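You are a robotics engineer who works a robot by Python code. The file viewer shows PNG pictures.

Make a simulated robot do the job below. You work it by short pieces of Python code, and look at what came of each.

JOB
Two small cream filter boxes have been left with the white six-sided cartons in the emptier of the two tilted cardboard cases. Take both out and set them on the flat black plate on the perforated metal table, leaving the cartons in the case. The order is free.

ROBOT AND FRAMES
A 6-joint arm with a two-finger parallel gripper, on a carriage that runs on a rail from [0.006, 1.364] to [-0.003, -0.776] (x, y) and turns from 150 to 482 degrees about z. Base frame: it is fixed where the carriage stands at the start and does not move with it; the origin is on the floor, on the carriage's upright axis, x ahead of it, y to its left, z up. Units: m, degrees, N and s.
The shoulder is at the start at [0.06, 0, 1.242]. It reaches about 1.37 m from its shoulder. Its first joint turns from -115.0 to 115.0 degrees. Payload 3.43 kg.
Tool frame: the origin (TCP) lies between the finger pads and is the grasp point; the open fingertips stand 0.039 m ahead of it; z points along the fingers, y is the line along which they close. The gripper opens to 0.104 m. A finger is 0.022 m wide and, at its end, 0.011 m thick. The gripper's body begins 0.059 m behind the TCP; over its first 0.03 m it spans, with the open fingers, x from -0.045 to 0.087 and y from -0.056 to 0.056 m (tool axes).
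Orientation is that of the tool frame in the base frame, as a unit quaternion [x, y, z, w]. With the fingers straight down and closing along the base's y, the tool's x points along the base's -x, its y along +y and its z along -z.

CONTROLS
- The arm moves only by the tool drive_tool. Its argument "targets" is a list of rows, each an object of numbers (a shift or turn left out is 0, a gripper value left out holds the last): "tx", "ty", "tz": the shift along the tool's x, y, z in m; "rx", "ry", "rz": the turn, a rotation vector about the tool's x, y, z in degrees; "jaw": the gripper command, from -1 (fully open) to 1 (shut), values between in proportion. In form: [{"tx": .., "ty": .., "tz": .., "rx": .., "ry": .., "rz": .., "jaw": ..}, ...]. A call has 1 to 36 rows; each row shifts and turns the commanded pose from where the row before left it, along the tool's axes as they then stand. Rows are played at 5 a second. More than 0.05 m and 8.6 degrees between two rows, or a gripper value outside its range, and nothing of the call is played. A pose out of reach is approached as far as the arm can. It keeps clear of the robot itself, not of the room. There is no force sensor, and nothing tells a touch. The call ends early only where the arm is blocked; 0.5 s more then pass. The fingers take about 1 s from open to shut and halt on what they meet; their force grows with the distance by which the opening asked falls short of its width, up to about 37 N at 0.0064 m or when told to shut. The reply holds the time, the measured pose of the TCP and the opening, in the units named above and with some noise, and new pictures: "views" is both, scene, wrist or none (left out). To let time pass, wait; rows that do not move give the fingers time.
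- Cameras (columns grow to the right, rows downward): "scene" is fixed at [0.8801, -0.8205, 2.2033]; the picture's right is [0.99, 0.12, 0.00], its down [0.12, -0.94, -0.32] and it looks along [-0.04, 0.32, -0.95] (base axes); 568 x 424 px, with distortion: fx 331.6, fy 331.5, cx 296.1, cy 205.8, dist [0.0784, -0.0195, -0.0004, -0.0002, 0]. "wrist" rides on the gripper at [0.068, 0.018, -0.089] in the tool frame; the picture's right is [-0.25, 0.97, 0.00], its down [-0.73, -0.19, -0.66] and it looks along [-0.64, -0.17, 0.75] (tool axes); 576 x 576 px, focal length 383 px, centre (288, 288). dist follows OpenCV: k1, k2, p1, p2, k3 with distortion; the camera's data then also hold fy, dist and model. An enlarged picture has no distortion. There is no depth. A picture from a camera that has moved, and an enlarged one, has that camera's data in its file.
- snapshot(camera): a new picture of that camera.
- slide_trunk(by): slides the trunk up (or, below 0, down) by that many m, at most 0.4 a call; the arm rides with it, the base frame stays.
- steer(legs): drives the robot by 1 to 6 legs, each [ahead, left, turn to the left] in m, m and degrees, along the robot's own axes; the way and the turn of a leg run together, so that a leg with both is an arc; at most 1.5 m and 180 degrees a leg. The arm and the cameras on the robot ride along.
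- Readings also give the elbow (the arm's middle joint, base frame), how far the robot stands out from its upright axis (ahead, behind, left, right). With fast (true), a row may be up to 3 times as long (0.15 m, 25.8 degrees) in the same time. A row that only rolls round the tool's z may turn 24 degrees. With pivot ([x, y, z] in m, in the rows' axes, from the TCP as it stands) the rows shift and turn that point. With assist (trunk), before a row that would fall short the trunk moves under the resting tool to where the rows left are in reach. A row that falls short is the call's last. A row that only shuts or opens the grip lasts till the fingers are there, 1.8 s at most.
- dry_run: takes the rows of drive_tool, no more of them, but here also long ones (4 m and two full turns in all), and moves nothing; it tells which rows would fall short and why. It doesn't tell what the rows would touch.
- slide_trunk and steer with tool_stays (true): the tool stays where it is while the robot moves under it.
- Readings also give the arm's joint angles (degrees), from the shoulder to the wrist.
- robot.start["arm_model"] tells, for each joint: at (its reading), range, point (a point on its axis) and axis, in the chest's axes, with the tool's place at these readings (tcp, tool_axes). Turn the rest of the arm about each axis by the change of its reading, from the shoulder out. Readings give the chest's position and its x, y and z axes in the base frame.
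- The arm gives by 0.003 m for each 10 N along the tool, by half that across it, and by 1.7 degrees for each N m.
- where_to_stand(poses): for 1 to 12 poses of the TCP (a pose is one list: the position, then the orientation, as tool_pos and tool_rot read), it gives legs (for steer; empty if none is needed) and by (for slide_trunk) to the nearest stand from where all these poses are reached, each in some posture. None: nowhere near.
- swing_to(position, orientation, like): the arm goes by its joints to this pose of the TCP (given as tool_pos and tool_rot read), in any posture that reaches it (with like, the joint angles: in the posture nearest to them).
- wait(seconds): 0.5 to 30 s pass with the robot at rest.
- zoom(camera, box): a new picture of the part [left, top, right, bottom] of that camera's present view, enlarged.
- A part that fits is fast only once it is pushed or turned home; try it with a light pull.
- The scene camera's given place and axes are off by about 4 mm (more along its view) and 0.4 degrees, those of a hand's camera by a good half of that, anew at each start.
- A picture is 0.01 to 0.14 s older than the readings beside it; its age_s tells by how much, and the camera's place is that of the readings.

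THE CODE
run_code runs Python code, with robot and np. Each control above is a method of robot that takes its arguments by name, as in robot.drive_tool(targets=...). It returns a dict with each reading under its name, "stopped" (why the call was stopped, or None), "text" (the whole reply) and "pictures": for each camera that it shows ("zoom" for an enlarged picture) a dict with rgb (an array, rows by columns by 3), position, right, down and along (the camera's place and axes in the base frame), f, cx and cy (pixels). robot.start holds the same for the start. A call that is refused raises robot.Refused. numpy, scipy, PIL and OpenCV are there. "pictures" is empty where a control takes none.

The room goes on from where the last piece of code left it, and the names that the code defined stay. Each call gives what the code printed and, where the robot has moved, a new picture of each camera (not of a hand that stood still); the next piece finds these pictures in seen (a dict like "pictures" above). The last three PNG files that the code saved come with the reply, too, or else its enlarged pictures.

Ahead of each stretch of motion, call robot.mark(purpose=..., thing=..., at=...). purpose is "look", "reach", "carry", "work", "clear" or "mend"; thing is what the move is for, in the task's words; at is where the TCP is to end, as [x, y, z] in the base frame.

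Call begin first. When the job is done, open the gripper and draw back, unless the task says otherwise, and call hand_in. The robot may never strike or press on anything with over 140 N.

Request:
begin()

```text
The code runs in /workdir/runs/start0.
time: 0.0
tool_pos: [0.3926, -0.0358, 1.3613]
tool_rot: [0.049, 0.999, 0.0, -0.001]
opening: 0.1042
joint angles: [6.0, -0.4, 0.0, 146.7, -0.1, 33.9, -0.4]
elbow: [0.1038, -0.0037, 1.9325]
trunk travel left (down, up): [-0.857, 0.133]
robot x, y, heading: [0.0005, -0.0008, 0.2]
stands out: [0.457, 0.298, 1.594, 1.007]
chest position: [-0.0005, 0.0005, 1.2422]
chest axes: [[1.0, 0.0, 0.0], [0.0, 1.0, 0.0], [0.0, 0.0, 1.0]]
at 0 s; pictures: scene, wrist
```

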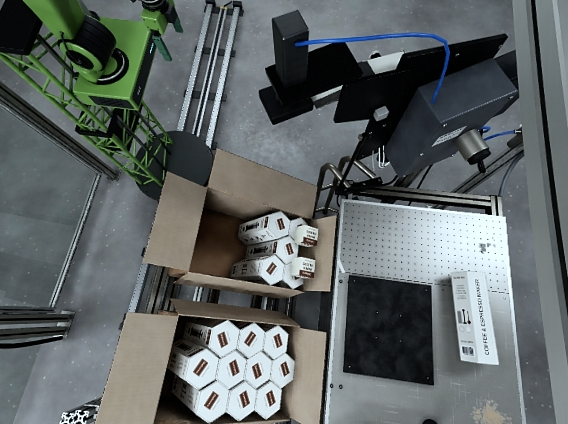

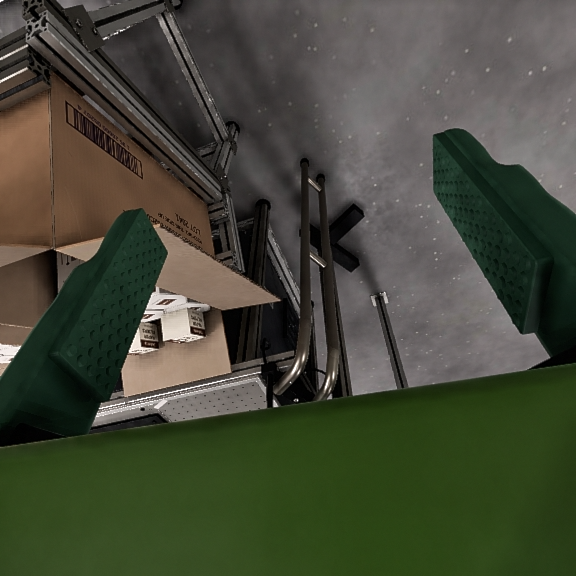

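```python
print(robot.start.keys())
print(robot.start["arm_model"])
print({k:v for k,v in robot.start['pictures']['scene'].items() if k!='rgb'})
print({k:v for k,v in robot.start['pictures']['wrist'].items() if k!='rgb'})
z1=robot.zoom(camera='scene',box=[230,195,340,305])
z2=robot.zoom(camera='scene',box=[130,130,360,330])
z3=robot.zoom(camera='wrist',box=[120,270,240,390])
for z in (z1,z2,z3):
    print({k:(v if k!='rgb' else v.shape) for k,v in z['pictures']['zoom'].items()})
```

```text
dict_keys(['stopped', 'text', 'time', 'tool_pos', 'tool_rot', 'opening', 'joint angles', 'elbow', 'trunk travel left (down, up)', 'robot x, y, heading', 'stands out', 'chest position', 'chest axes', 'pictures', 'arm_model'])
{'at': [6.04, -0.36, 0.0, 146.68, -0.09, 33.86, -0.38], 'range': [[-112.0, 112.0], [-18.0, 155.0], [0.0, 0.0], [2.0, 147.0], [-164.0, 164.0], [-115.0, 115.0], [-172.0, 172.0]], 'point': [[0.06, 0.0, -0.1], [0.06, 0.0, 0.0], [0.0587, 0.0001, 0.207], [0.1019, -0.0044, 0.6903], [0.2215, -0.0171, 0.5935], [0.394, -0.0353, 0.3332], [0.3937, -0.0354, 0.2632]], 'axis': [[0.0, 0.0, -1.0], [0.1052, 0.9945, 0.0], [0.0, 0.0, 0.0], [0.1052, 0.9945, 0.0], [0.5515, -0.0583, -0.8322], [0.104, 0.9946, -0.0008], [-0.0033, -0.0005, -1.0]], 'slides': [False, False, False, False, False, False, False], 'tcp': [0.3933, -0.0354, 0.1187], 'tool_axes': [[-0.9952, 0.0974, 0.0032], [0.0974, 0.9952, -0.0008], [-0.0033, -0.0005, -1.0]]}
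{'position': array([ 0.8801, -0.8205,  2.2033]), 'right': array([0.9926, 0.1218, 0.    ]), 'down': array([ 0.1155, -0.941 , -0.3181]), 'along': array([-0.0387,  0.3157, -0.9481]), 'f': 331.6, 'cx': 296.1, 'cy': 205.8, 'fy': 331.5, 'dist': array([ 0.0784, -0.0195, -0.0004, -0.0002,  0.    ]), 'model': 'radial', 'age_s': 0.047}
{'position': array([ 0.3274, -0.0114,  1.4499]), 'right': array([ 0.3466,  0.938 , -0.0021]), 'down': array([ 0.7094, -0.2607,  0.6548]), 'along': array([ 0.6137, -0.2285, -0.7558]), 'f': 383.0, 'cx': 288.0, 'cy': 288.0, 'age_s': 0.048}
{'position': array([ 0.8801, -0.8205,  2.2033]), 'right': array([0.9926, 0.1218, 0.    ]), 'down': array([ 0.1155, -0.941 , -0.3181]), 'along': array([-0.0387,  0.3157, -0.9481]), 'f': 1276.5, 'cx': 326.3, 'cy': 41.5, 'age_s': 0.047, 'rgb': (421, 568, 3)}
{'position': array([ 0.8801, -0.8205,  2.2033]), 'right': array([0.9926, 0.1218, 0.    ]), 'down': array([ 0.1155, -0.941 , -0.3181]), 'along': array([-0.0387,  0.3157, -0.9481]), 'f': 704.7, 'cx': 389.5, 'cy': 160.1, 'age_s': 0.047, 'rgb': (421, 568, 3)}
{'position': array([ 0.3274, -0.0114,  1.4499]), 'right': array([ 0.3466,  0.938 , -0.0021]), 'down': array([ 0.7094, -0.2607,  0.6548]), 'along': array([ 0.6137, -0.2285, -0.7558]), 'f': 1838.6, 'cx': 806.4, 'cy': 86.4, 'age_s': 0.048, 'rgb': (576, 576, 3)}
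at 0 s; pictures: 002_zoom.png, 003_zoom.png, 004_zoom.png
```

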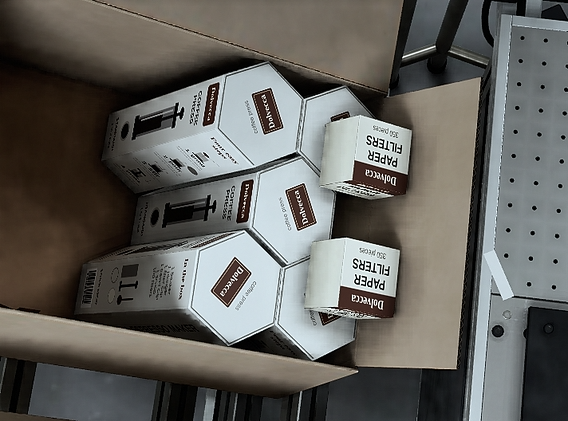

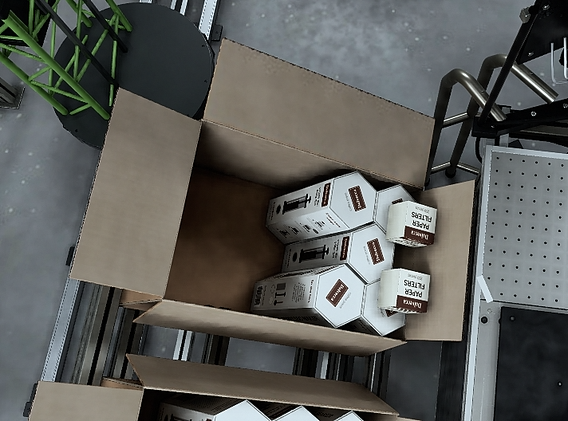

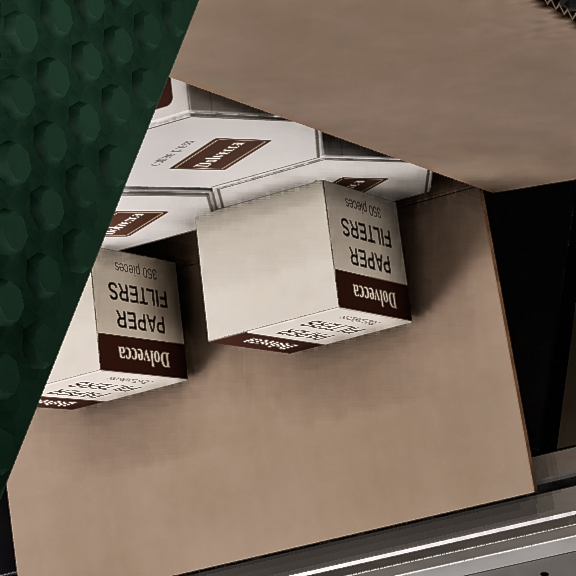

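```python
import cv2
from PIL import Image
def ray(p,u,v):
    if 'dist' in p and p.get('dist') is not None:
        K=np.array([[p['f'],0,p['cx']],[0,p.get('fy',p['f']),p['cy']],[0,0,1]])
        x,y=cv2.undistortPoints(np.array([[[u,v]]],float),K,np.array(p['dist']))[0,0]
    else:
        x=(u-p['cx'])/p['f']; y=(v-p['cy'])/p['f']
    d=x*np.array(p['right'])+y*np.array(p['down'])+np.array(p['along'])
    return np.array(p['position']),d/np.linalg.norm(d)
def tri(*obs):
    A=np.zeros((3,3));b=np.zeros(3);rs=[]
    for p,u,v in obs:
        o,d=ray(p,u,v);M=np.eye(3)-np.outer(d,d);A+=M;b+=M@o;rs.append((o,M))
    X=np.linalg.solve(A,b)
    return X,[float(np.linalg.norm(M@(X-o))) for o,M in rs]
def proj(p,X):
    X=np.atleast_2d(X)-p['position']
    c=np.stack([X@p['right'],X@p['down'],X@p['along']],1)
    if p.get('dist') is not None:
        K=np.array([[p['f'],0,p['cx']],[0,p.get('fy',p['f']),p['cy']],[0,0,1]])
        return cv2.projectPoints(c,np.zeros(3),np.zeros(3),K,np.array(p['dist']))[0][:,0]
    return np.stack([p['f']*c[:,0]/c[:,2]+p['cx'],p['f']*c[:,1]/c[:,2]+p['cy']],1)
def onz(p,u,v,z):
    o,d=ray(p,u,v);return o+d*(z-o[2])/d[2]
def big(p,name,box=None,s=2):
    im=Image.fromarray(p['rgb'])
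    if box: im=im.crop(box)
    im.resize((int(im.width*s),int(im.height*s)),Image.LANCZOS).save(name)
zs=robot.zoom(camera='scene',box=[270,215,340,290])['pictures']['zoom']
zw=robot.zoom(camera='wrist',box=[120,280,220,380])['pictures']['zoom']
for z in (zs,zw): print({k:(v if k!='rgb' else v.shape) for k,v in z.items()})
big(zs,'a.png');big(zw,'b.png')
```

```text
{'position': array([ 0.8801, -0.8205,  2.2033]), 'right': array([0.9926, 0.1218, 0.    ]), 'down': array([ 0.1155, -0.941 , -0.3181]), 'along': array([-0.0387,  0.3157, -0.9481]), 'f': 1871.3, 'cx': 233.8, 'cy': -52.0, 'age_s': 0.047, 'rgb': (421, 568, 3)}
{'position': array([ 0.3274, -0.0114,  1.4499]), 'right': array([ 0.3466,  0.938 , -0.0021]), 'down': array([ 0.7094, -0.2607,  0.6548]), 'along': array([ 0.6137, -0.2285, -0.7558]), 'f': 2206.3, 'cx': 967.7, 'cy': 46.1, 'age_s': 0.048, 'rgb': (576, 576, 3)}
at 0 s; pictures: a.png, b.png
```

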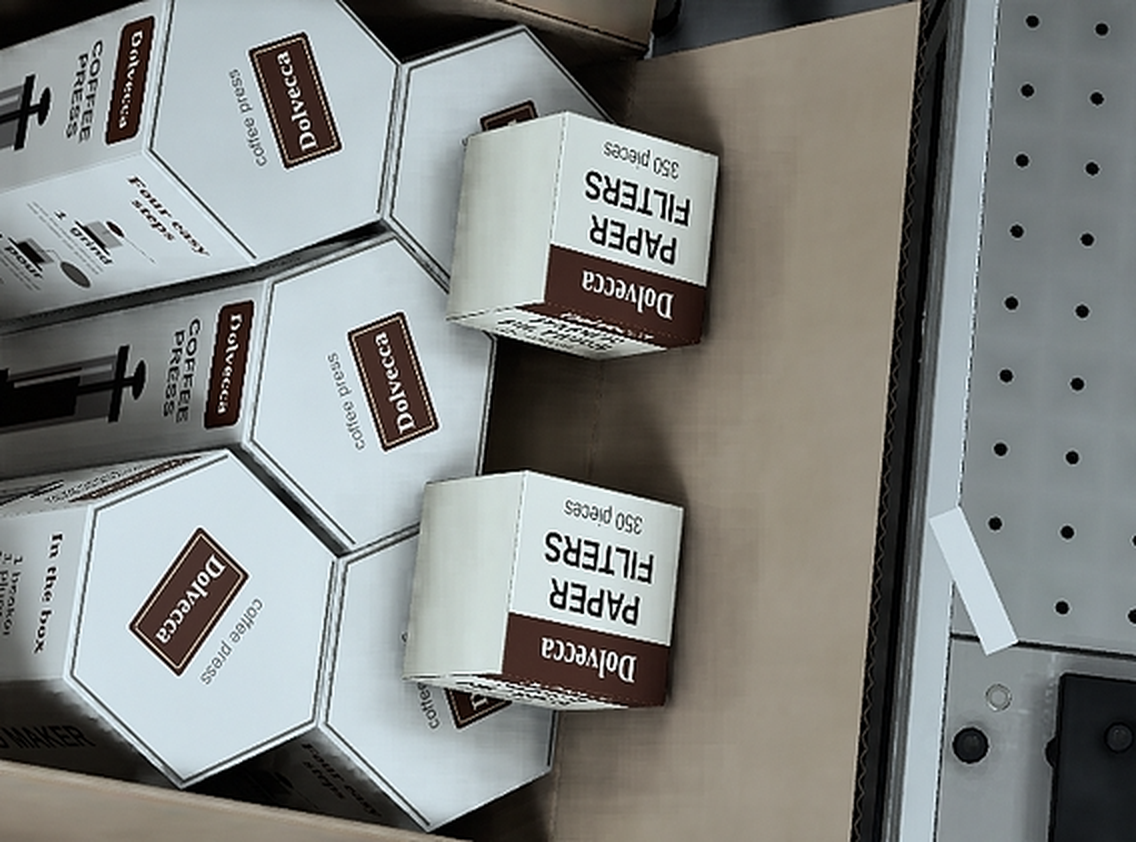

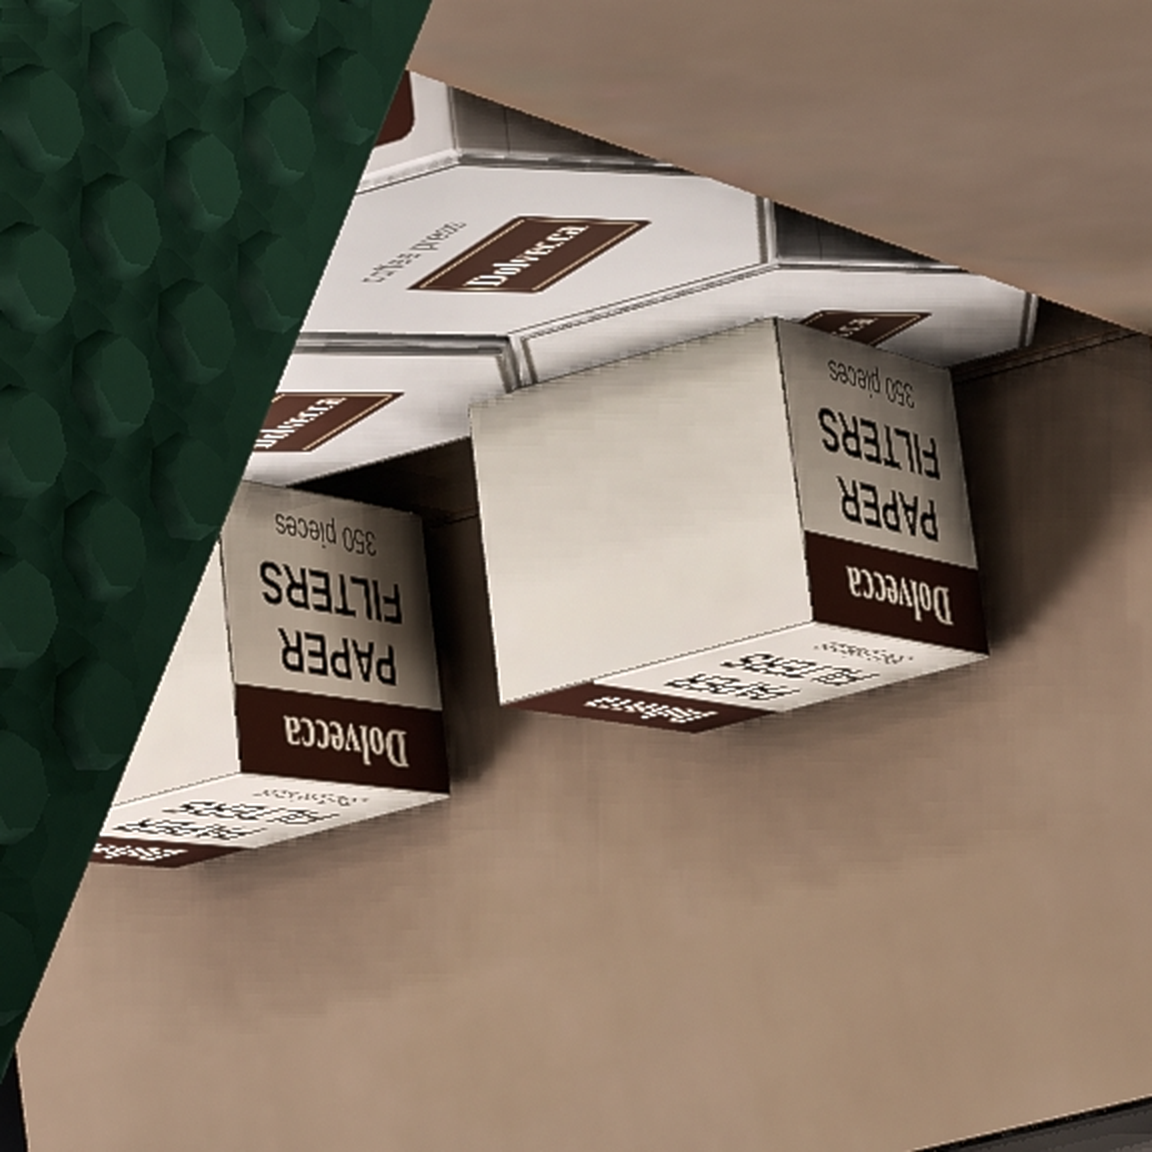

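```python
np.set_printoptions(precision=4,suppress=True)
def h(p,uv): return (p,(uv[0]+.5)/2-.5,(uv[1]+.5)/2-.5)
As={1:(567,112),2:(718,155),3:(699,344),4:(544,303),5:(465,138),6:(447,320)}
Aw={1:(813,621),2:(989,656),3:(697,733),4:(501,705),5:(777,318),6:(470,408),7:(951,368)}
Bs={1:(526,471),2:(684,506),3:(665,705),4:(501,673),5:(426,482),6:(404,678)}
Bw={1:(241,772),2:(450,796),3:(176,868),7:(421,516)}
PA={};PB={}
for k in As:
    PA[k],e=tri(h(zs,As[k]),h(zw,Aw[k]));print('A',k,PA[k],np.array(e))
for k in (1,2,3):
    PB[k],e=tri(h(zs,Bs[k]),h(zw,Bw[k]));print('B',k,PB[k],np.array(e))
for a,b in [(1,2),(4,3),(1,4),(2,3),(5,6),(1,5),(4,6)]:
    d=PA[b]-PA[a];print(a,b,np.linalg.norm(d),d/np.linalg.norm(d))
for a,b in [(1,2),(2,3)]:
    d=PB[b]-PB[a];print(a,b,np.linalg.norm(d),d/np.linalg.norm(d))
s0=robot.start['pictures']['scene'];w0=robot.start['pictures']['wrist']
big(s0,'a.png',s=2.5);big(w0,'b.png')
```

```text
A 1 [ 0.8702 -0.4516  0.8504] [0.0024 0.0024]
A 2 [ 0.9293 -0.4508  0.8105] [0.0026 0.0026]
A 3 [ 0.93   -0.5241  0.8095] [0.002 0.002]
A 4 [ 0.8702 -0.5245  0.8503] [0.0021 0.0021]
A 5 [ 0.8328 -0.4515  0.7983] [0.001 0.001]
A 6 [ 0.834  -0.5241  0.7986] [0.0019 0.0019]
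B 1 [ 0.8706 -0.587   0.8498] [0.0025 0.0025]
B 2 [ 0.93   -0.5862  0.8099] [0.0029 0.0029]
B 3 [ 0.9307 -0.6593  0.8091] [0.0027 0.0027]
1 2 0.07127086608885153 [ 0.8289  0.0115 -0.5593]
4 3 0.07232514193170701 [ 0.8255  0.0057 -0.5643]
1 4 0.07294569913122163 [ 0.0006 -1.     -0.0005]
2 3 0.07336095201181457 [ 0.0093 -0.9999 -0.0135]
5 6 0.07259909688480397 [ 0.017  -0.9998  0.0047]
1 5 0.06411293736951106 [-0.5832  0.0012 -0.8123]
4 6 0.06311828859726726 [-0.5735  0.0069 -0.8192]
1 2 0.07161780339717246 [ 0.8298  0.0112 -0.5579]
2 3 0.0730874595833553 [ 0.01   -0.9999 -0.0102]
at 0 s; pictures: a.png, b.png
```

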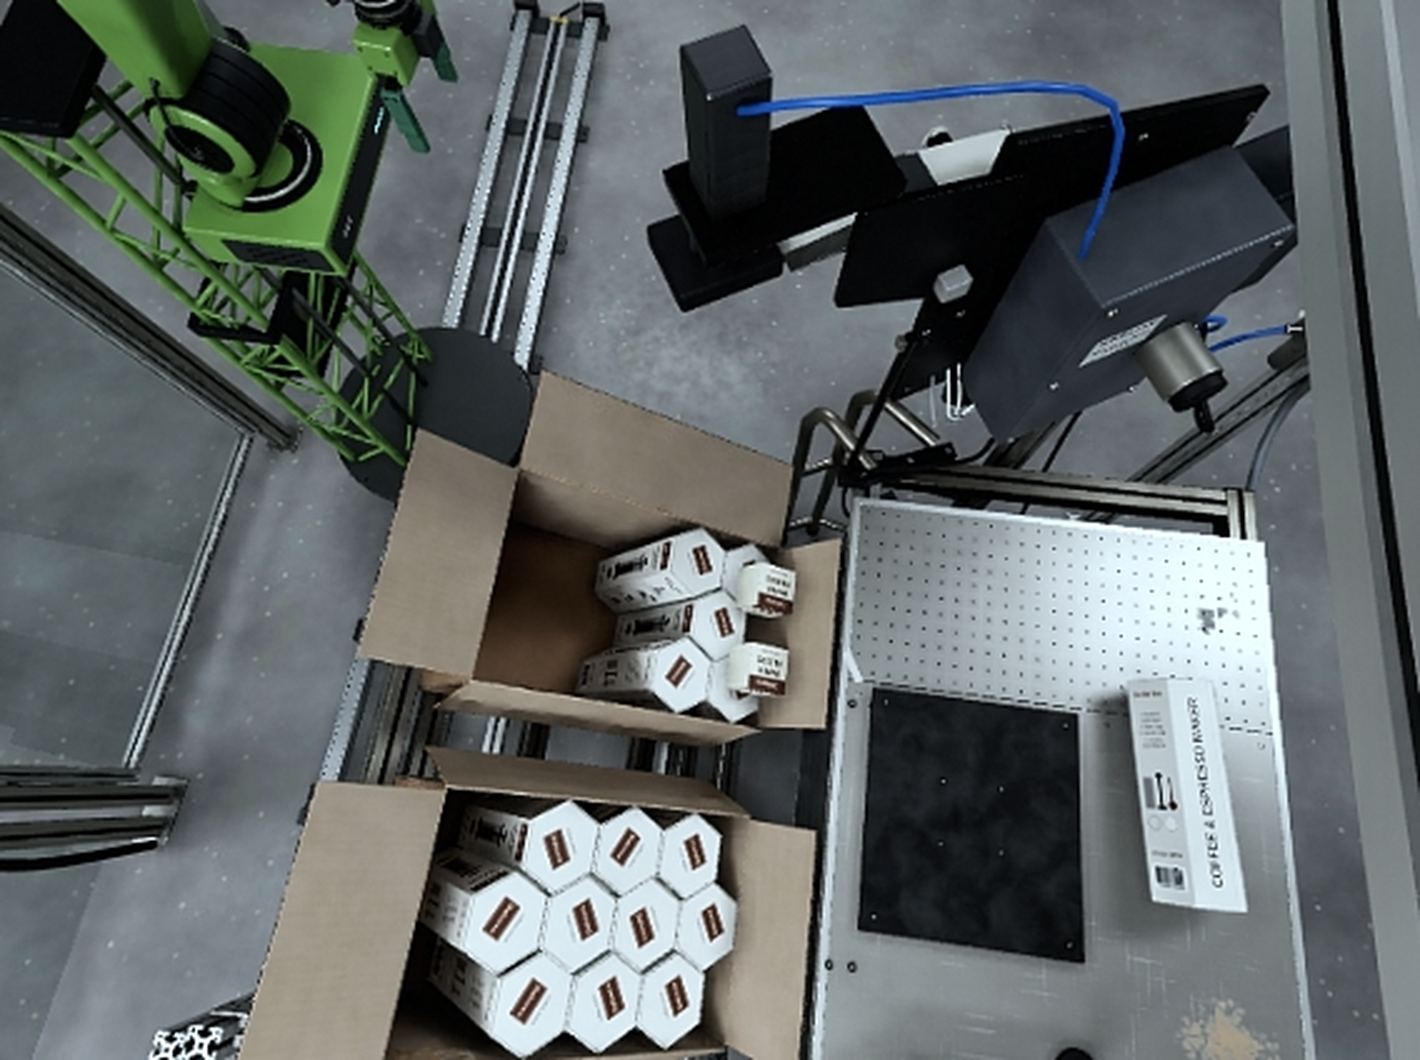

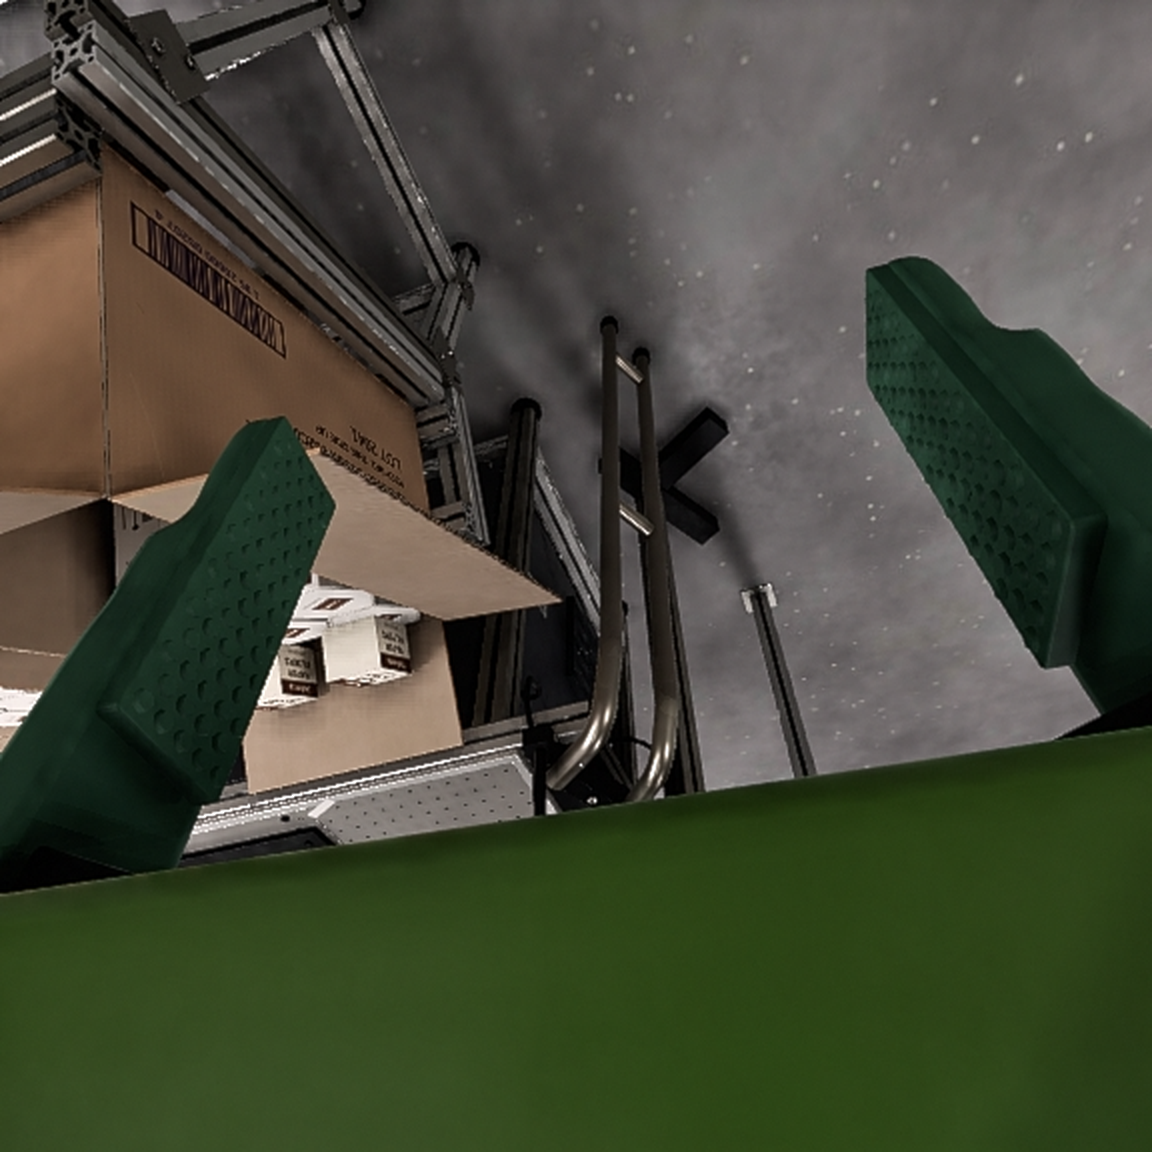

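```python
zs2=robot.zoom(camera='scene',box=[290,175,410,295])['pictures']['zoom']
zw2=robot.zoom(camera='wrist',box=[85,270,295,480])['pictures']['zoom']
zw3=robot.zoom(camera='wrist',box=[85,350,195,460])['pictures']['zoom']
big(zs2,'a.png');big(zw2,'b.png');big(zw3,'c.png')
```

```text
at 0 s; pictures: a.png, b.png, c.png
```

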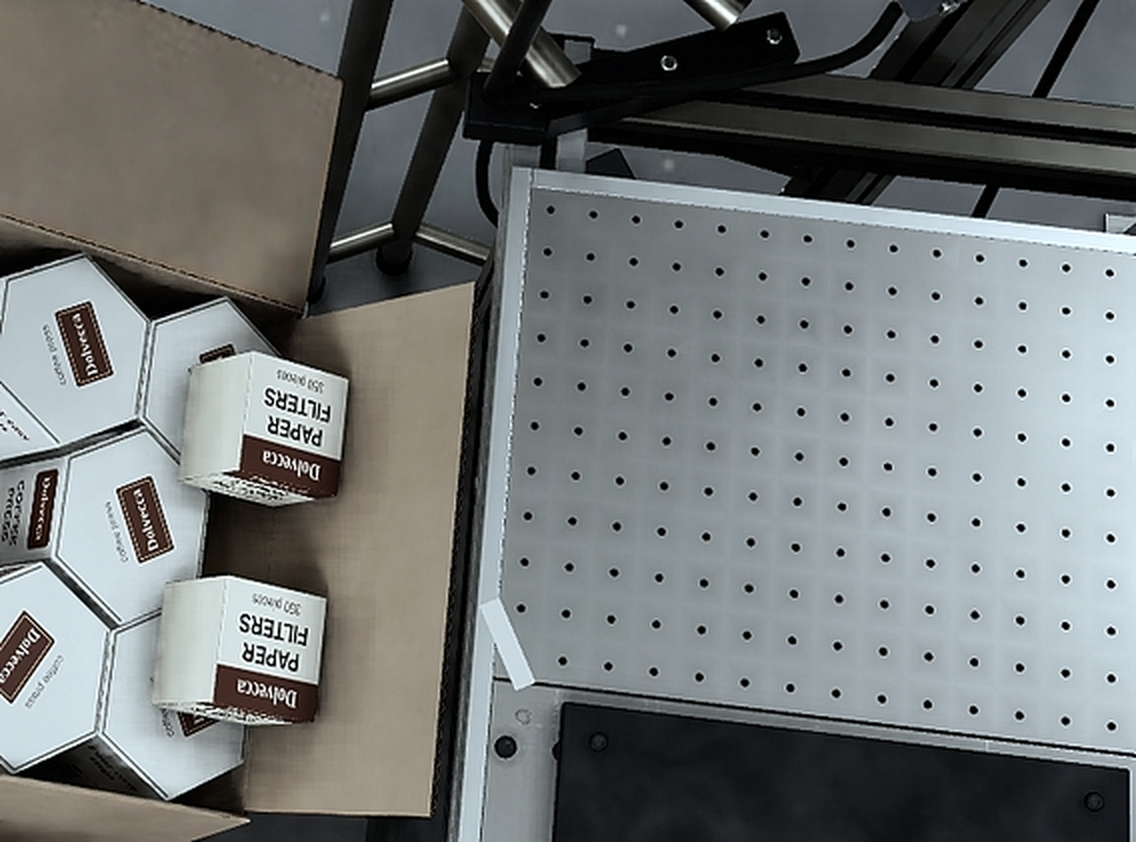

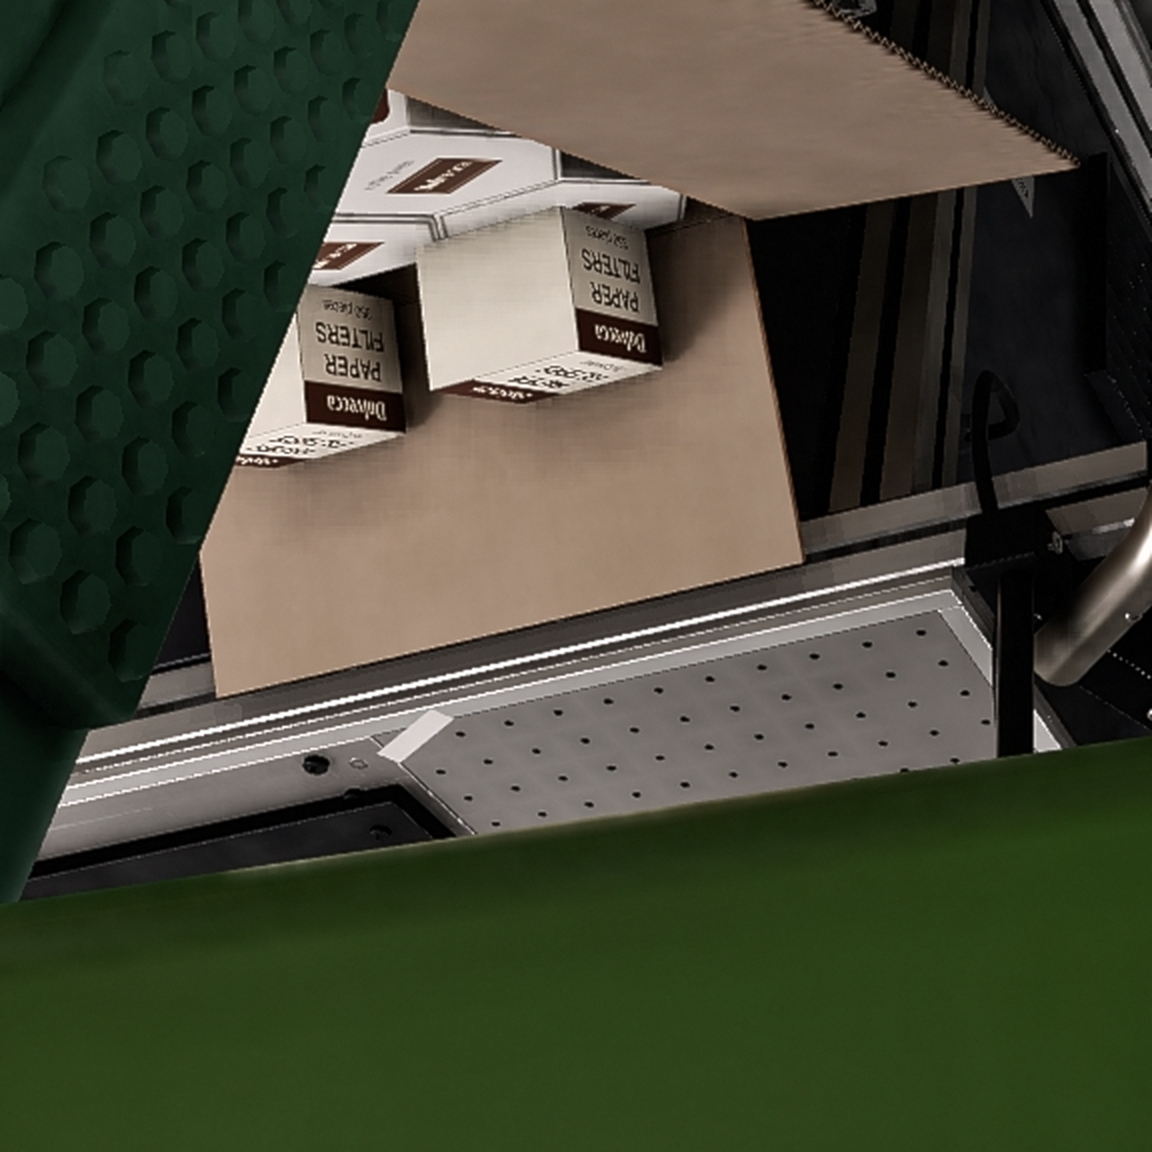

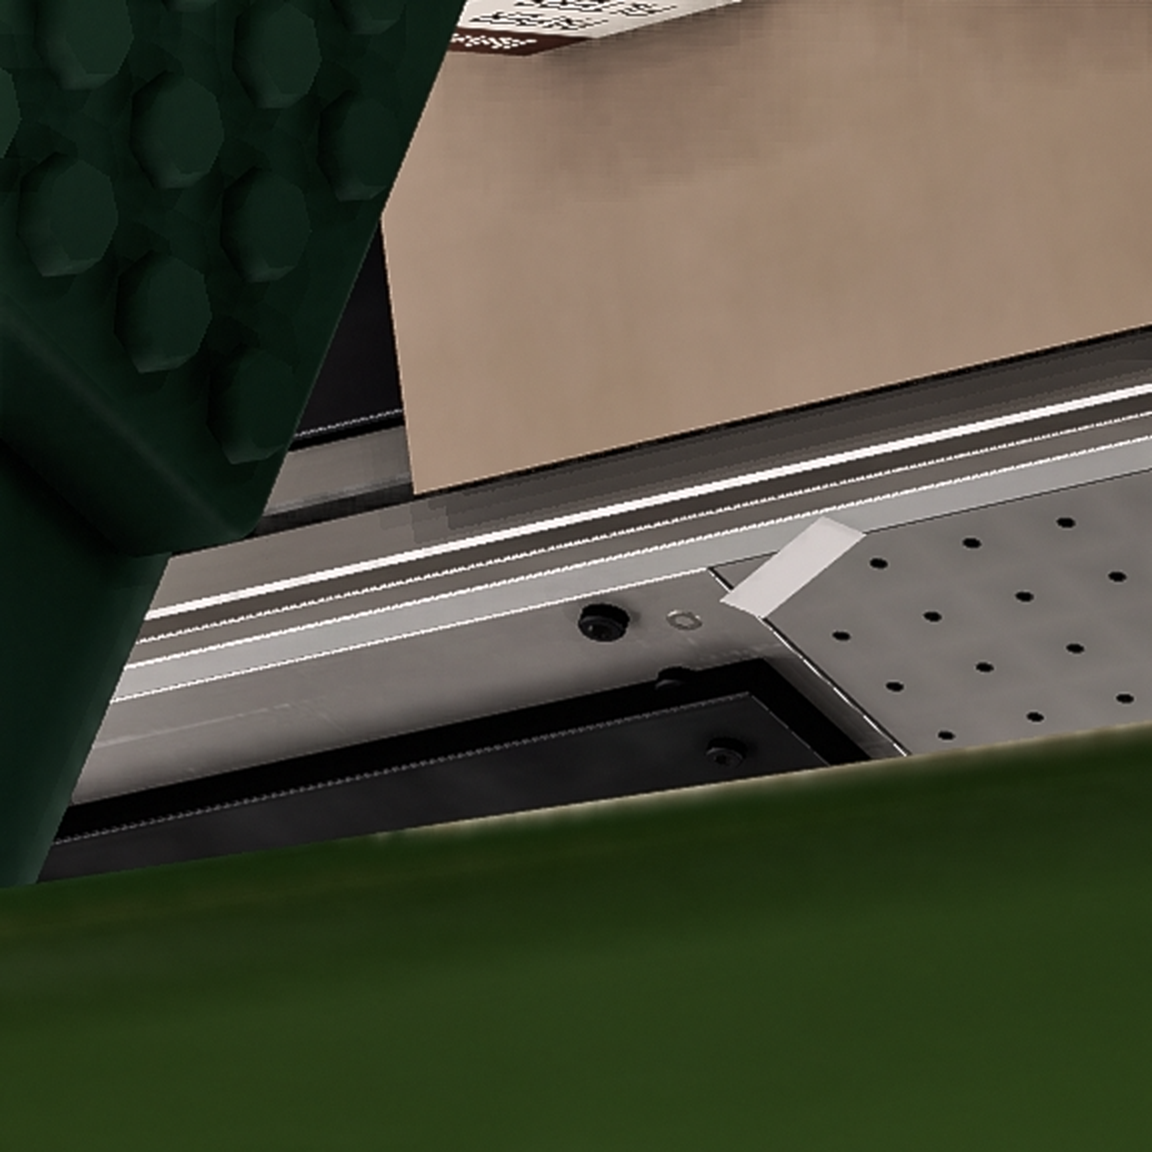

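```python
def T(n,*o):
    X,e=tri(*o);print(n,X,np.array(e));return X
T('plate corner',h(zs2,(564,702)),h(zw3,(752,693)))
T('plate screw',h(zs2,(598,741)),h(zw3,(724,756)))
T('table screw',h(zs2,(505,746)),h(zw3,(604,626)))
T('ring',h(zs2,(523,717)),h(zw3,(683,620)))
T('hole',h(zs2,(521,608)),h(zw3,(879,563)))
T('hole',h(zs2,(562,661)),h(zw3,(841,636)))
T('hole0',h(zs2,(551,210)),h(zw2,(921,633)))
T('flap +y',h(zs2,(474,282)),h(zw2,(803,562)))
T('flap -y',h(zs2,(431,816)),h(zw2,(217,696)))
T('side flap tip',h(zs2,(342,79)),h(zw2,(1079,167)))
T('side flap root',h(zs2,(305,314)),h(zw2,(757,219)))
def h25(uv): return (s0,(uv[0]+.5)/2.5-.5,(uv[1]+.5)/2.5-.5)
T('case corner high +y',h25((519,467)),h(w0,(107,499)))
for uv in [(873,687),(1077,713),(1084,962),(858,929)]:
    for z in (0.79,0.80): print(onz(*h25(uv),z))
print(robot.start['text'])
```

```text
plate corner [ 1.0598 -0.645   0.9158] [0.0028 0.0028]
plate screw [ 1.0787 -0.6641  0.919 ] [0.0032 0.0032]
table screw [ 1.0308 -0.6712  0.9082] [0.0027 0.0027]
ring [ 1.0394 -0.6545  0.9054] [0.0031 0.0031]
hole [ 1.0339 -0.5952  0.9054] [0.0029 0.0029]
hole [ 1.0586 -0.6215  0.9056] [0.0028 0.0028]
hole0 [ 1.0334 -0.3613  0.9063] [0.003 0.003]
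flap +y [ 0.9946 -0.4032  0.8844] [0.0024 0.0024]
flap -y [ 0.996  -0.7111  0.8823] [0.0033 0.0033]
side flap tip [ 0.9065 -0.241   0.7779] [0.0023 0.0023]
side flap root [ 0.9002 -0.3974  0.7602] [0.0014 0.0014]
case corner high +y [ 0.4923 -0.3985  1.0406] [0.0007 0.0007]
[ 1.0786 -0.624   0.79  ]
[ 1.0772 -0.6254  0.8   ]
[ 1.4115 -0.6227  0.79  ]
[ 1.4078 -0.6241  0.8   ]
[ 1.4134 -0.9829  0.79  ]
[ 1.4097 -0.9817  0.8   ]
[ 1.0792 -0.9853  0.79  ]
[ 1.0778 -0.9841  0.8   ]
time: 0.0
tool_pos: [0.3926, -0.0358, 1.3613]
tool_rot: [0.049, 0.999, 0.0, -0.001]
opening: 0.1042
joint angles: [6.0, -0.4, 0.0, 146.7, -0.1, 33.9, -0.4]
elbow: [0.1038, -0.0037, 1.9325]
trunk travel left (down, up): [-0.857, 0.133]
robot x, y, heading: [0.0005, -0.0008, 0.2]
stands out: [0.457, 0.298, 1.594, 1.007]
chest position: [-0.0005, 0.0005, 1.2422]
chest axes: [[1.0, 0.0, 0.0], [0.0, 1.0, 0.0], [0.0, 0.0, 1.0]]
at 0 s; pictures: none, as the robot has not moved
```

```python
zs3=robot.zoom(camera='scene',box=[240,0,470,210])['pictures']['zoom']
zs4=robot.zoom(camera='scene',box=[0,130,240,424])['pictures']['zoom']
zw4=robot.zoom(camera='wrist',box=[230,200,450,420])['pictures']['zoom']
big(zs3,'a.png',s=2.5);big(zs4,'b.png',s=2.5);big(zw4,'c.png')
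for uv in [(873,687),(1077,713),(1084,962),(858,929)]:
    print(onz(*h25(uv),0.916))
```

```text
[ 1.0609 -0.6415  0.916 ]
[ 1.3642 -0.6403  0.916 ]
[ 1.3659 -0.9684  0.916 ]
[ 1.0614 -0.9706  0.916 ]
at 0 s; pictures: a.png, b.png, c.png
```

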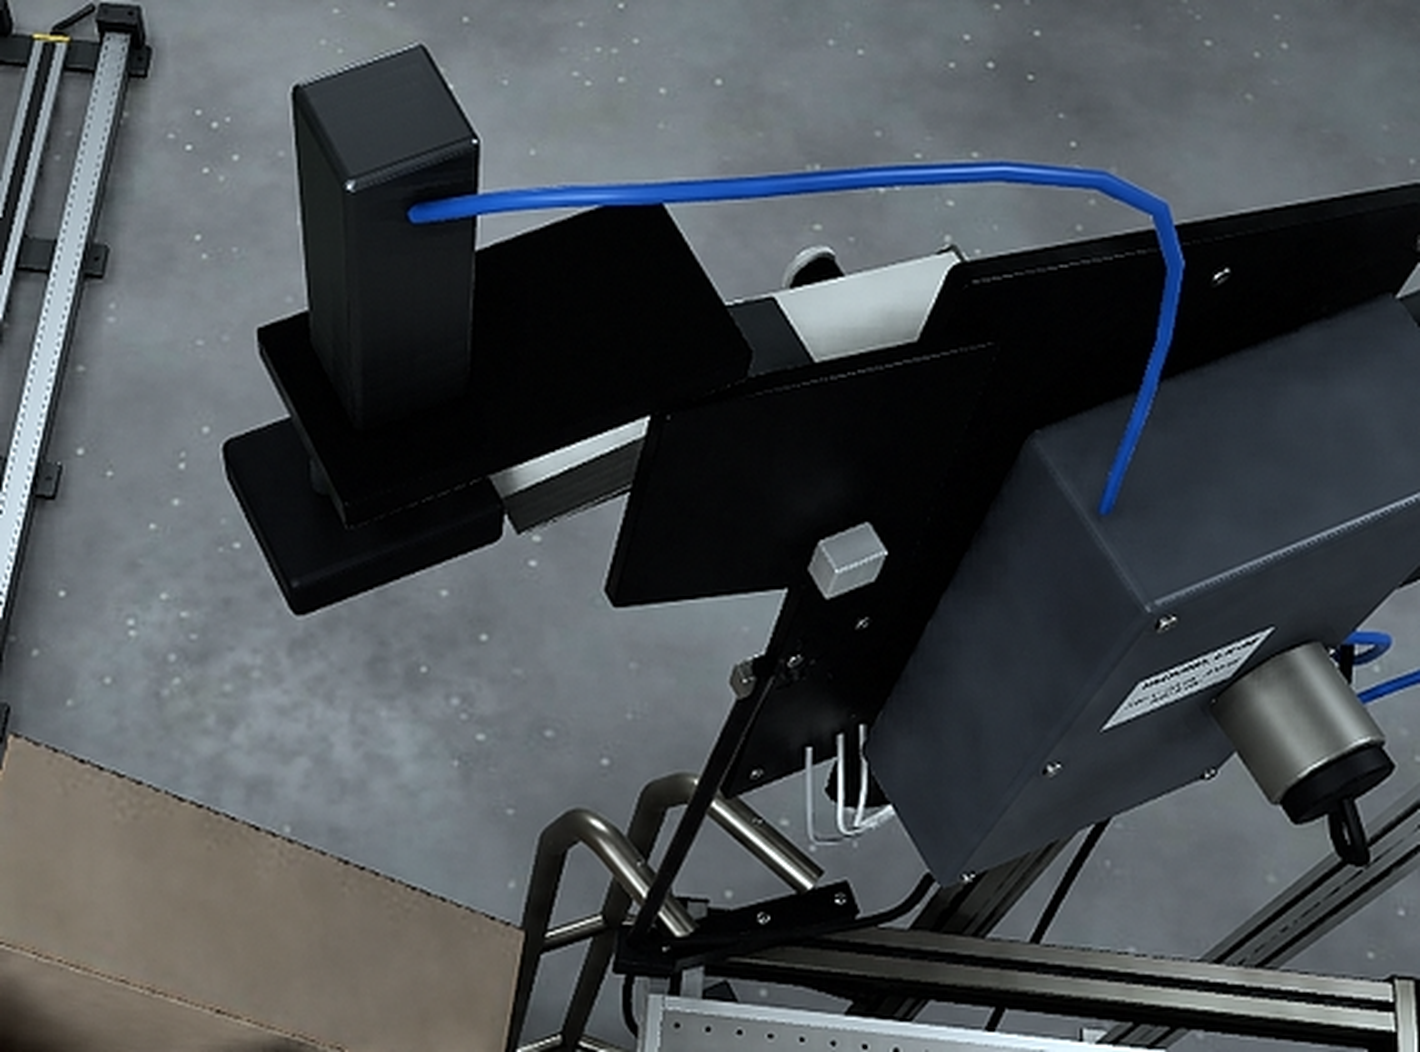

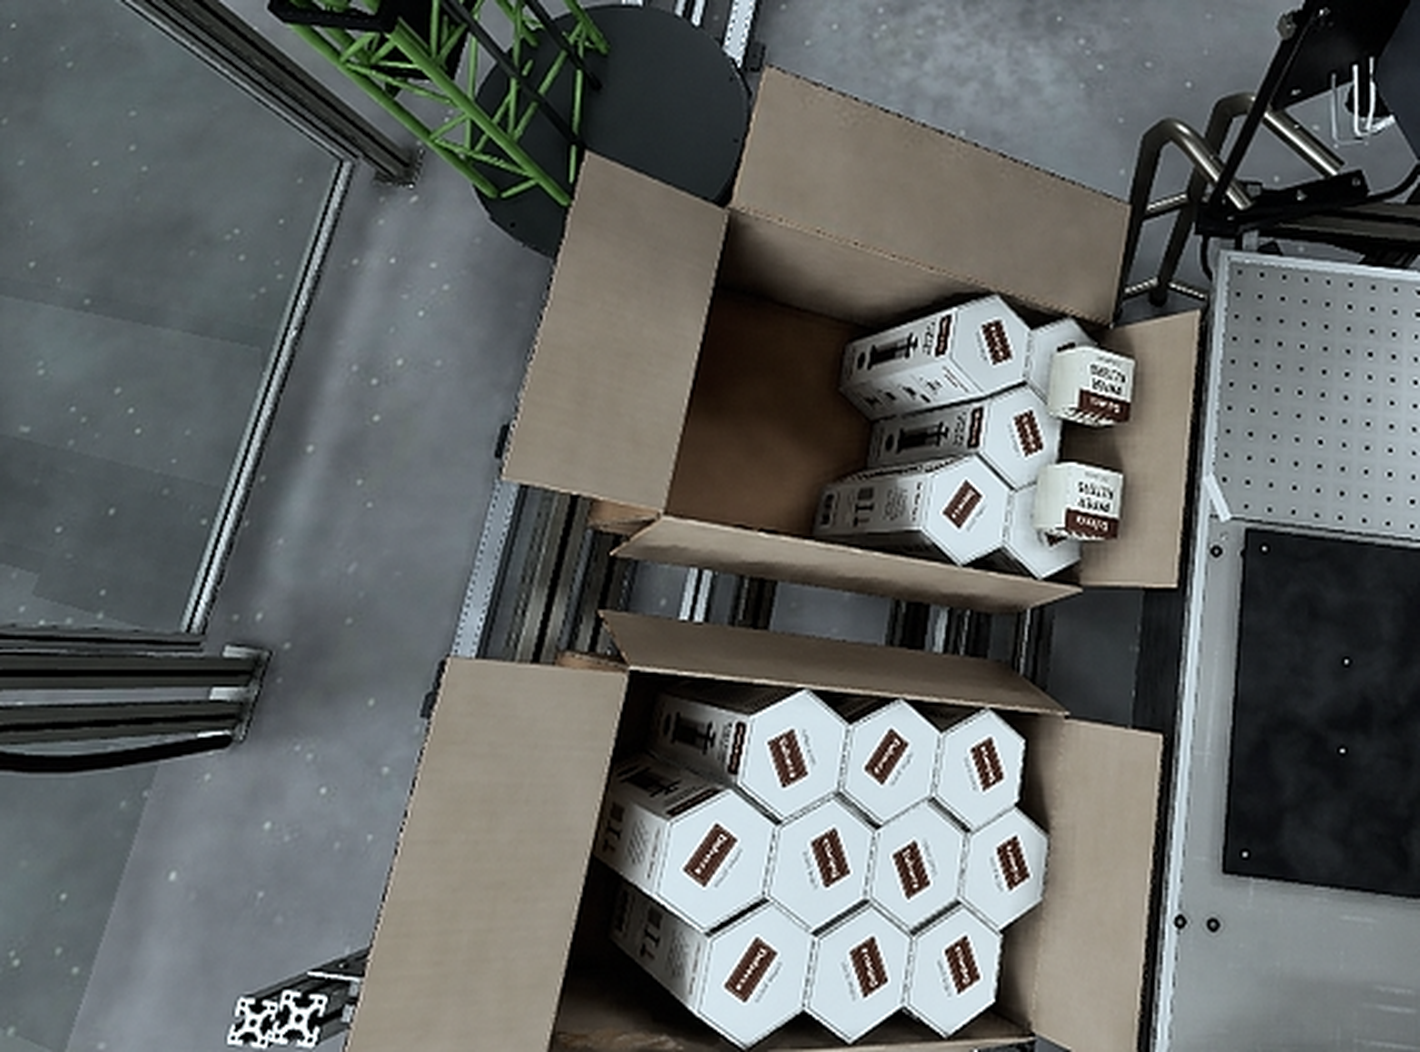

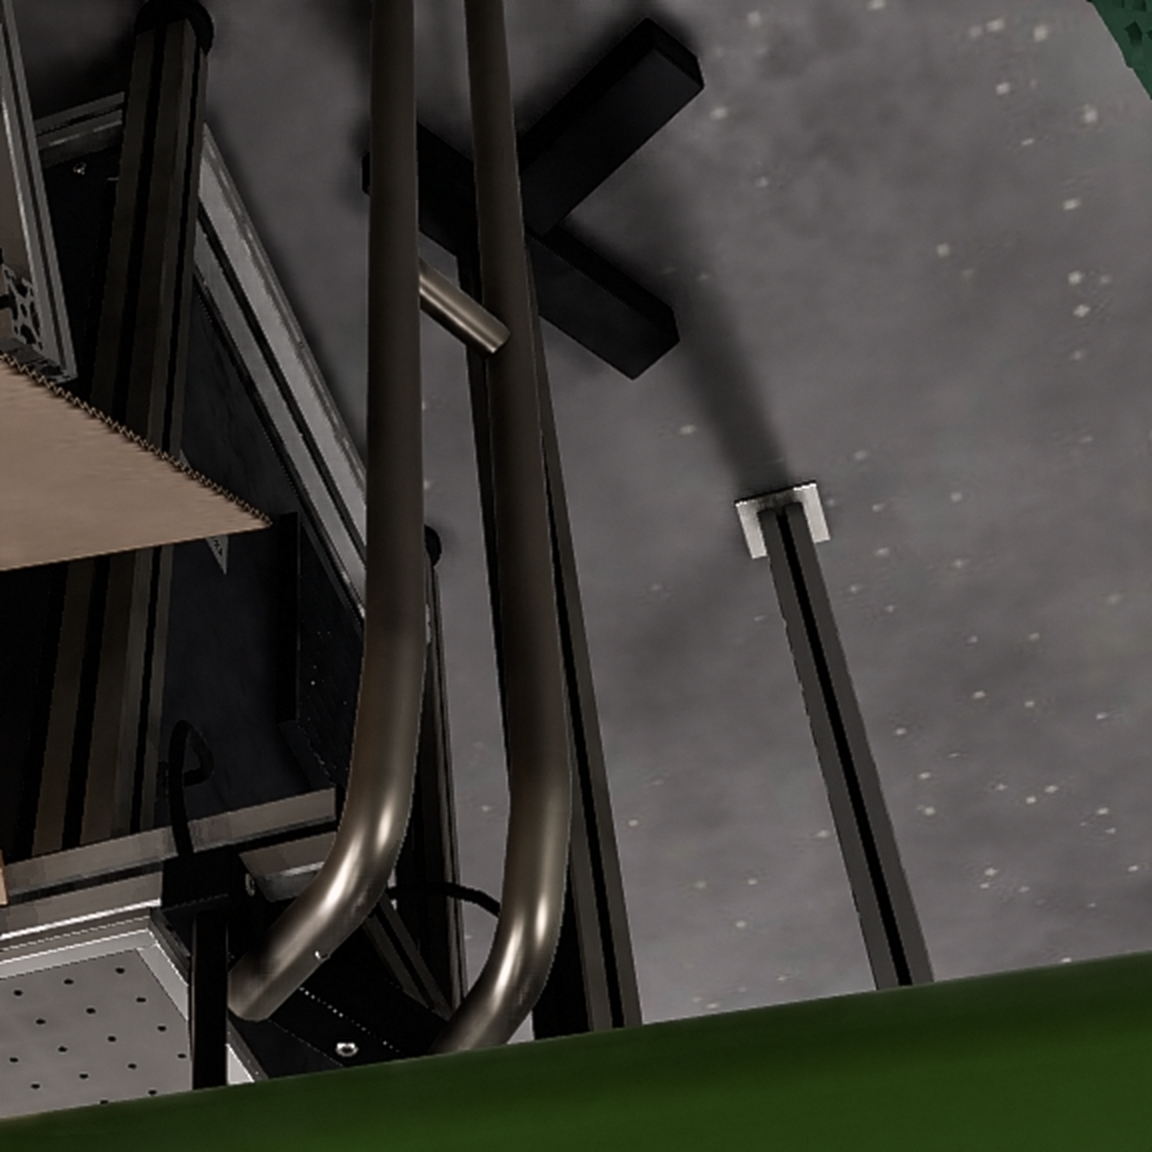

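```python
def hs(p,uv,s=2.5): return (p,(uv[0]+.5)/s-.5,(uv[1]+.5)/s-.5)
T('pole base?',h(zs2,(497,95)),h(zw4,(208,915)))
for n,uv in dict(cube=(850,560),polemid=(770,680),pad=(300,612),pad2=(225,445),top=(350,188),panel=(615,603),box=(945,885),box2=(1150,610),knob=(1355,860)).items():
    print(n,[onz(*hs(zs3,uv),z).round(3).tolist() for z in (1.1,1.2,1.3,1.4,1.5,1.6)])
for n,uv in dict(flapx1=(585,152),flapx2=(503,478),hinge=(665,514),sidefl=(612,553),sidefl2=(1030,610)).items():
    print(n,[onz(*hs(zs4,uv),z).round(3).tolist() for z in (0.7,0.9,1.0,1.04,1.1,1.15)])
for n,uv in dict(post1=(400,175),post2=(250,690)).items(): print(n,onz(*hs(zs4,uv),0))
from scipy.spatial.transform import Rotation as Rot
def Rt(tilt,yaw=0):
    # tool x toward -X, y along +Y; tilt>0 points fingers toward +X
    return Rot.from_euler('z',yaw,degrees=True)*Rot.from_euler('y',180-tilt,degrees=True)
print(Rt(34.5).as_matrix())
poses=[[0.888,-0.488,0.815,*Rt(0).as_quat()],[0.888,-0.623,0.815,*Rt(0).as_quat()],[1.16,-0.74,0.965,*Rt(34.5).as_quat()],[1.16,-0.87,0.965,*Rt(34.5).as_quat()],[1.16,-0.87,1.06,*Rt(34.5).as_quat()]]
r=robot.where_to_stand(poses=[list(map(float,p)) for p in poses]);print(r['text'])
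```

```text
pole base? [ 0.9941 -0.2996  0.9189] [0.0045 0.0045]
cube [[1.114, -0.043, 1.1], [1.092, -0.113, 1.2], [1.071, -0.184, 1.3], [1.05, -0.254, 1.4], [1.029, -0.325, 1.5], [1.008, -0.395, 1.6]]
polemid [[1.06, -0.152, 1.1], [1.043, -0.213, 1.2], [1.027, -0.273, 1.3], [1.011, -0.334, 1.4], [0.995, -0.394, 1.5], [0.978, -0.455, 1.6]]
pad [[0.71, -0.137, 1.1], [0.726, -0.199, 1.2], [0.741, -0.261, 1.3], [0.756, -0.323, 1.4], [0.772, -0.385, 1.5], [0.787, -0.447, 1.6]]
pad2 [[0.632, 0.002, 1.1], [0.654, -0.073, 1.2], [0.677, -0.147, 1.3], [0.699, -0.222, 1.4], [0.722, -0.296, 1.5], [0.744, -0.371, 1.6]]
top [[0.694, 0.262, 1.1], [0.711, 0.163, 1.2], [0.728, 0.065, 1.3], [0.745, -0.033, 1.4], [0.761, -0.131, 1.5], [0.778, -0.229, 1.6]]
panel [[0.942, -0.101, 1.1], [0.936, -0.166, 1.2], [0.931, -0.231, 1.3], [0.925, -0.297, 1.4], [0.919, -0.362, 1.5], [0.914, -0.427, 1.6]]
box [[1.191, -0.3, 1.1], [1.163, -0.347, 1.2], [1.134, -0.394, 1.3], [1.106, -0.441, 1.4], [1.078, -0.489, 1.5], [1.05, -0.536, 1.6]]
box2 [[1.336, -0.059, 1.1], [1.295, -0.128, 1.2], [1.254, -0.197, 1.3], [1.212, -0.266, 1.4], [1.171, -0.335, 1.5], [1.13, -0.404, 1.6]]
knob [[1.477, -0.246, 1.1], [1.423, -0.298, 1.2], [1.369, -0.35, 1.3], [1.315, -0.402, 1.4], [1.261, -0.454, 1.5], [1.207, -0.506, 1.6]]
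flapx1 [[0.169, -0.221, 0.7], [0.264, -0.301, 0.9], [0.311, -0.341, 1.0], [0.33, -0.357, 1.04], [0.358, -0.38, 1.1], [0.382, -0.4, 1.15]]
flapx2 [[0.175, -0.663, 0.7], [0.269, -0.684, 0.9], [0.316, -0.695, 1.0], [0.335, -0.699, 1.04], [0.363, -0.705, 1.1], [0.386, -0.71, 1.15]]
hinge [[0.384, -0.682, 0.7], [0.45, -0.701, 0.9], [0.483, -0.71, 1.0], [0.496, -0.714, 1.04], [0.516, -0.719, 1.1], [0.533, -0.724, 1.15]]
sidefl [[0.331, -0.736, 0.7], [0.404, -0.747, 0.9], [0.44, -0.753, 1.0], [0.455, -0.755, 1.04], [0.477, -0.758, 1.1], [0.495, -0.761, 1.15]]
sidefl2 [[0.842, -0.74, 0.7], [0.847, -0.751, 0.9], [0.85, -0.756, 1.0], [0.851, -0.759, 1.04], [0.852, -0.762, 1.1], [0.853, -0.764, 1.15]]
post1 [-0.5114 -0.0344  0.    ]
post2 [-0.4873 -0.9977  0.    ]
[[-0.8241  0.      0.5664]
 [ 0.      1.      0.    ]
 [-0.5664  0.     -0.8241]]
legs: [[-0.0029, -0.6792, 0.0]]
by: 0.0
at 0 s; pictures: scene, wrist
```

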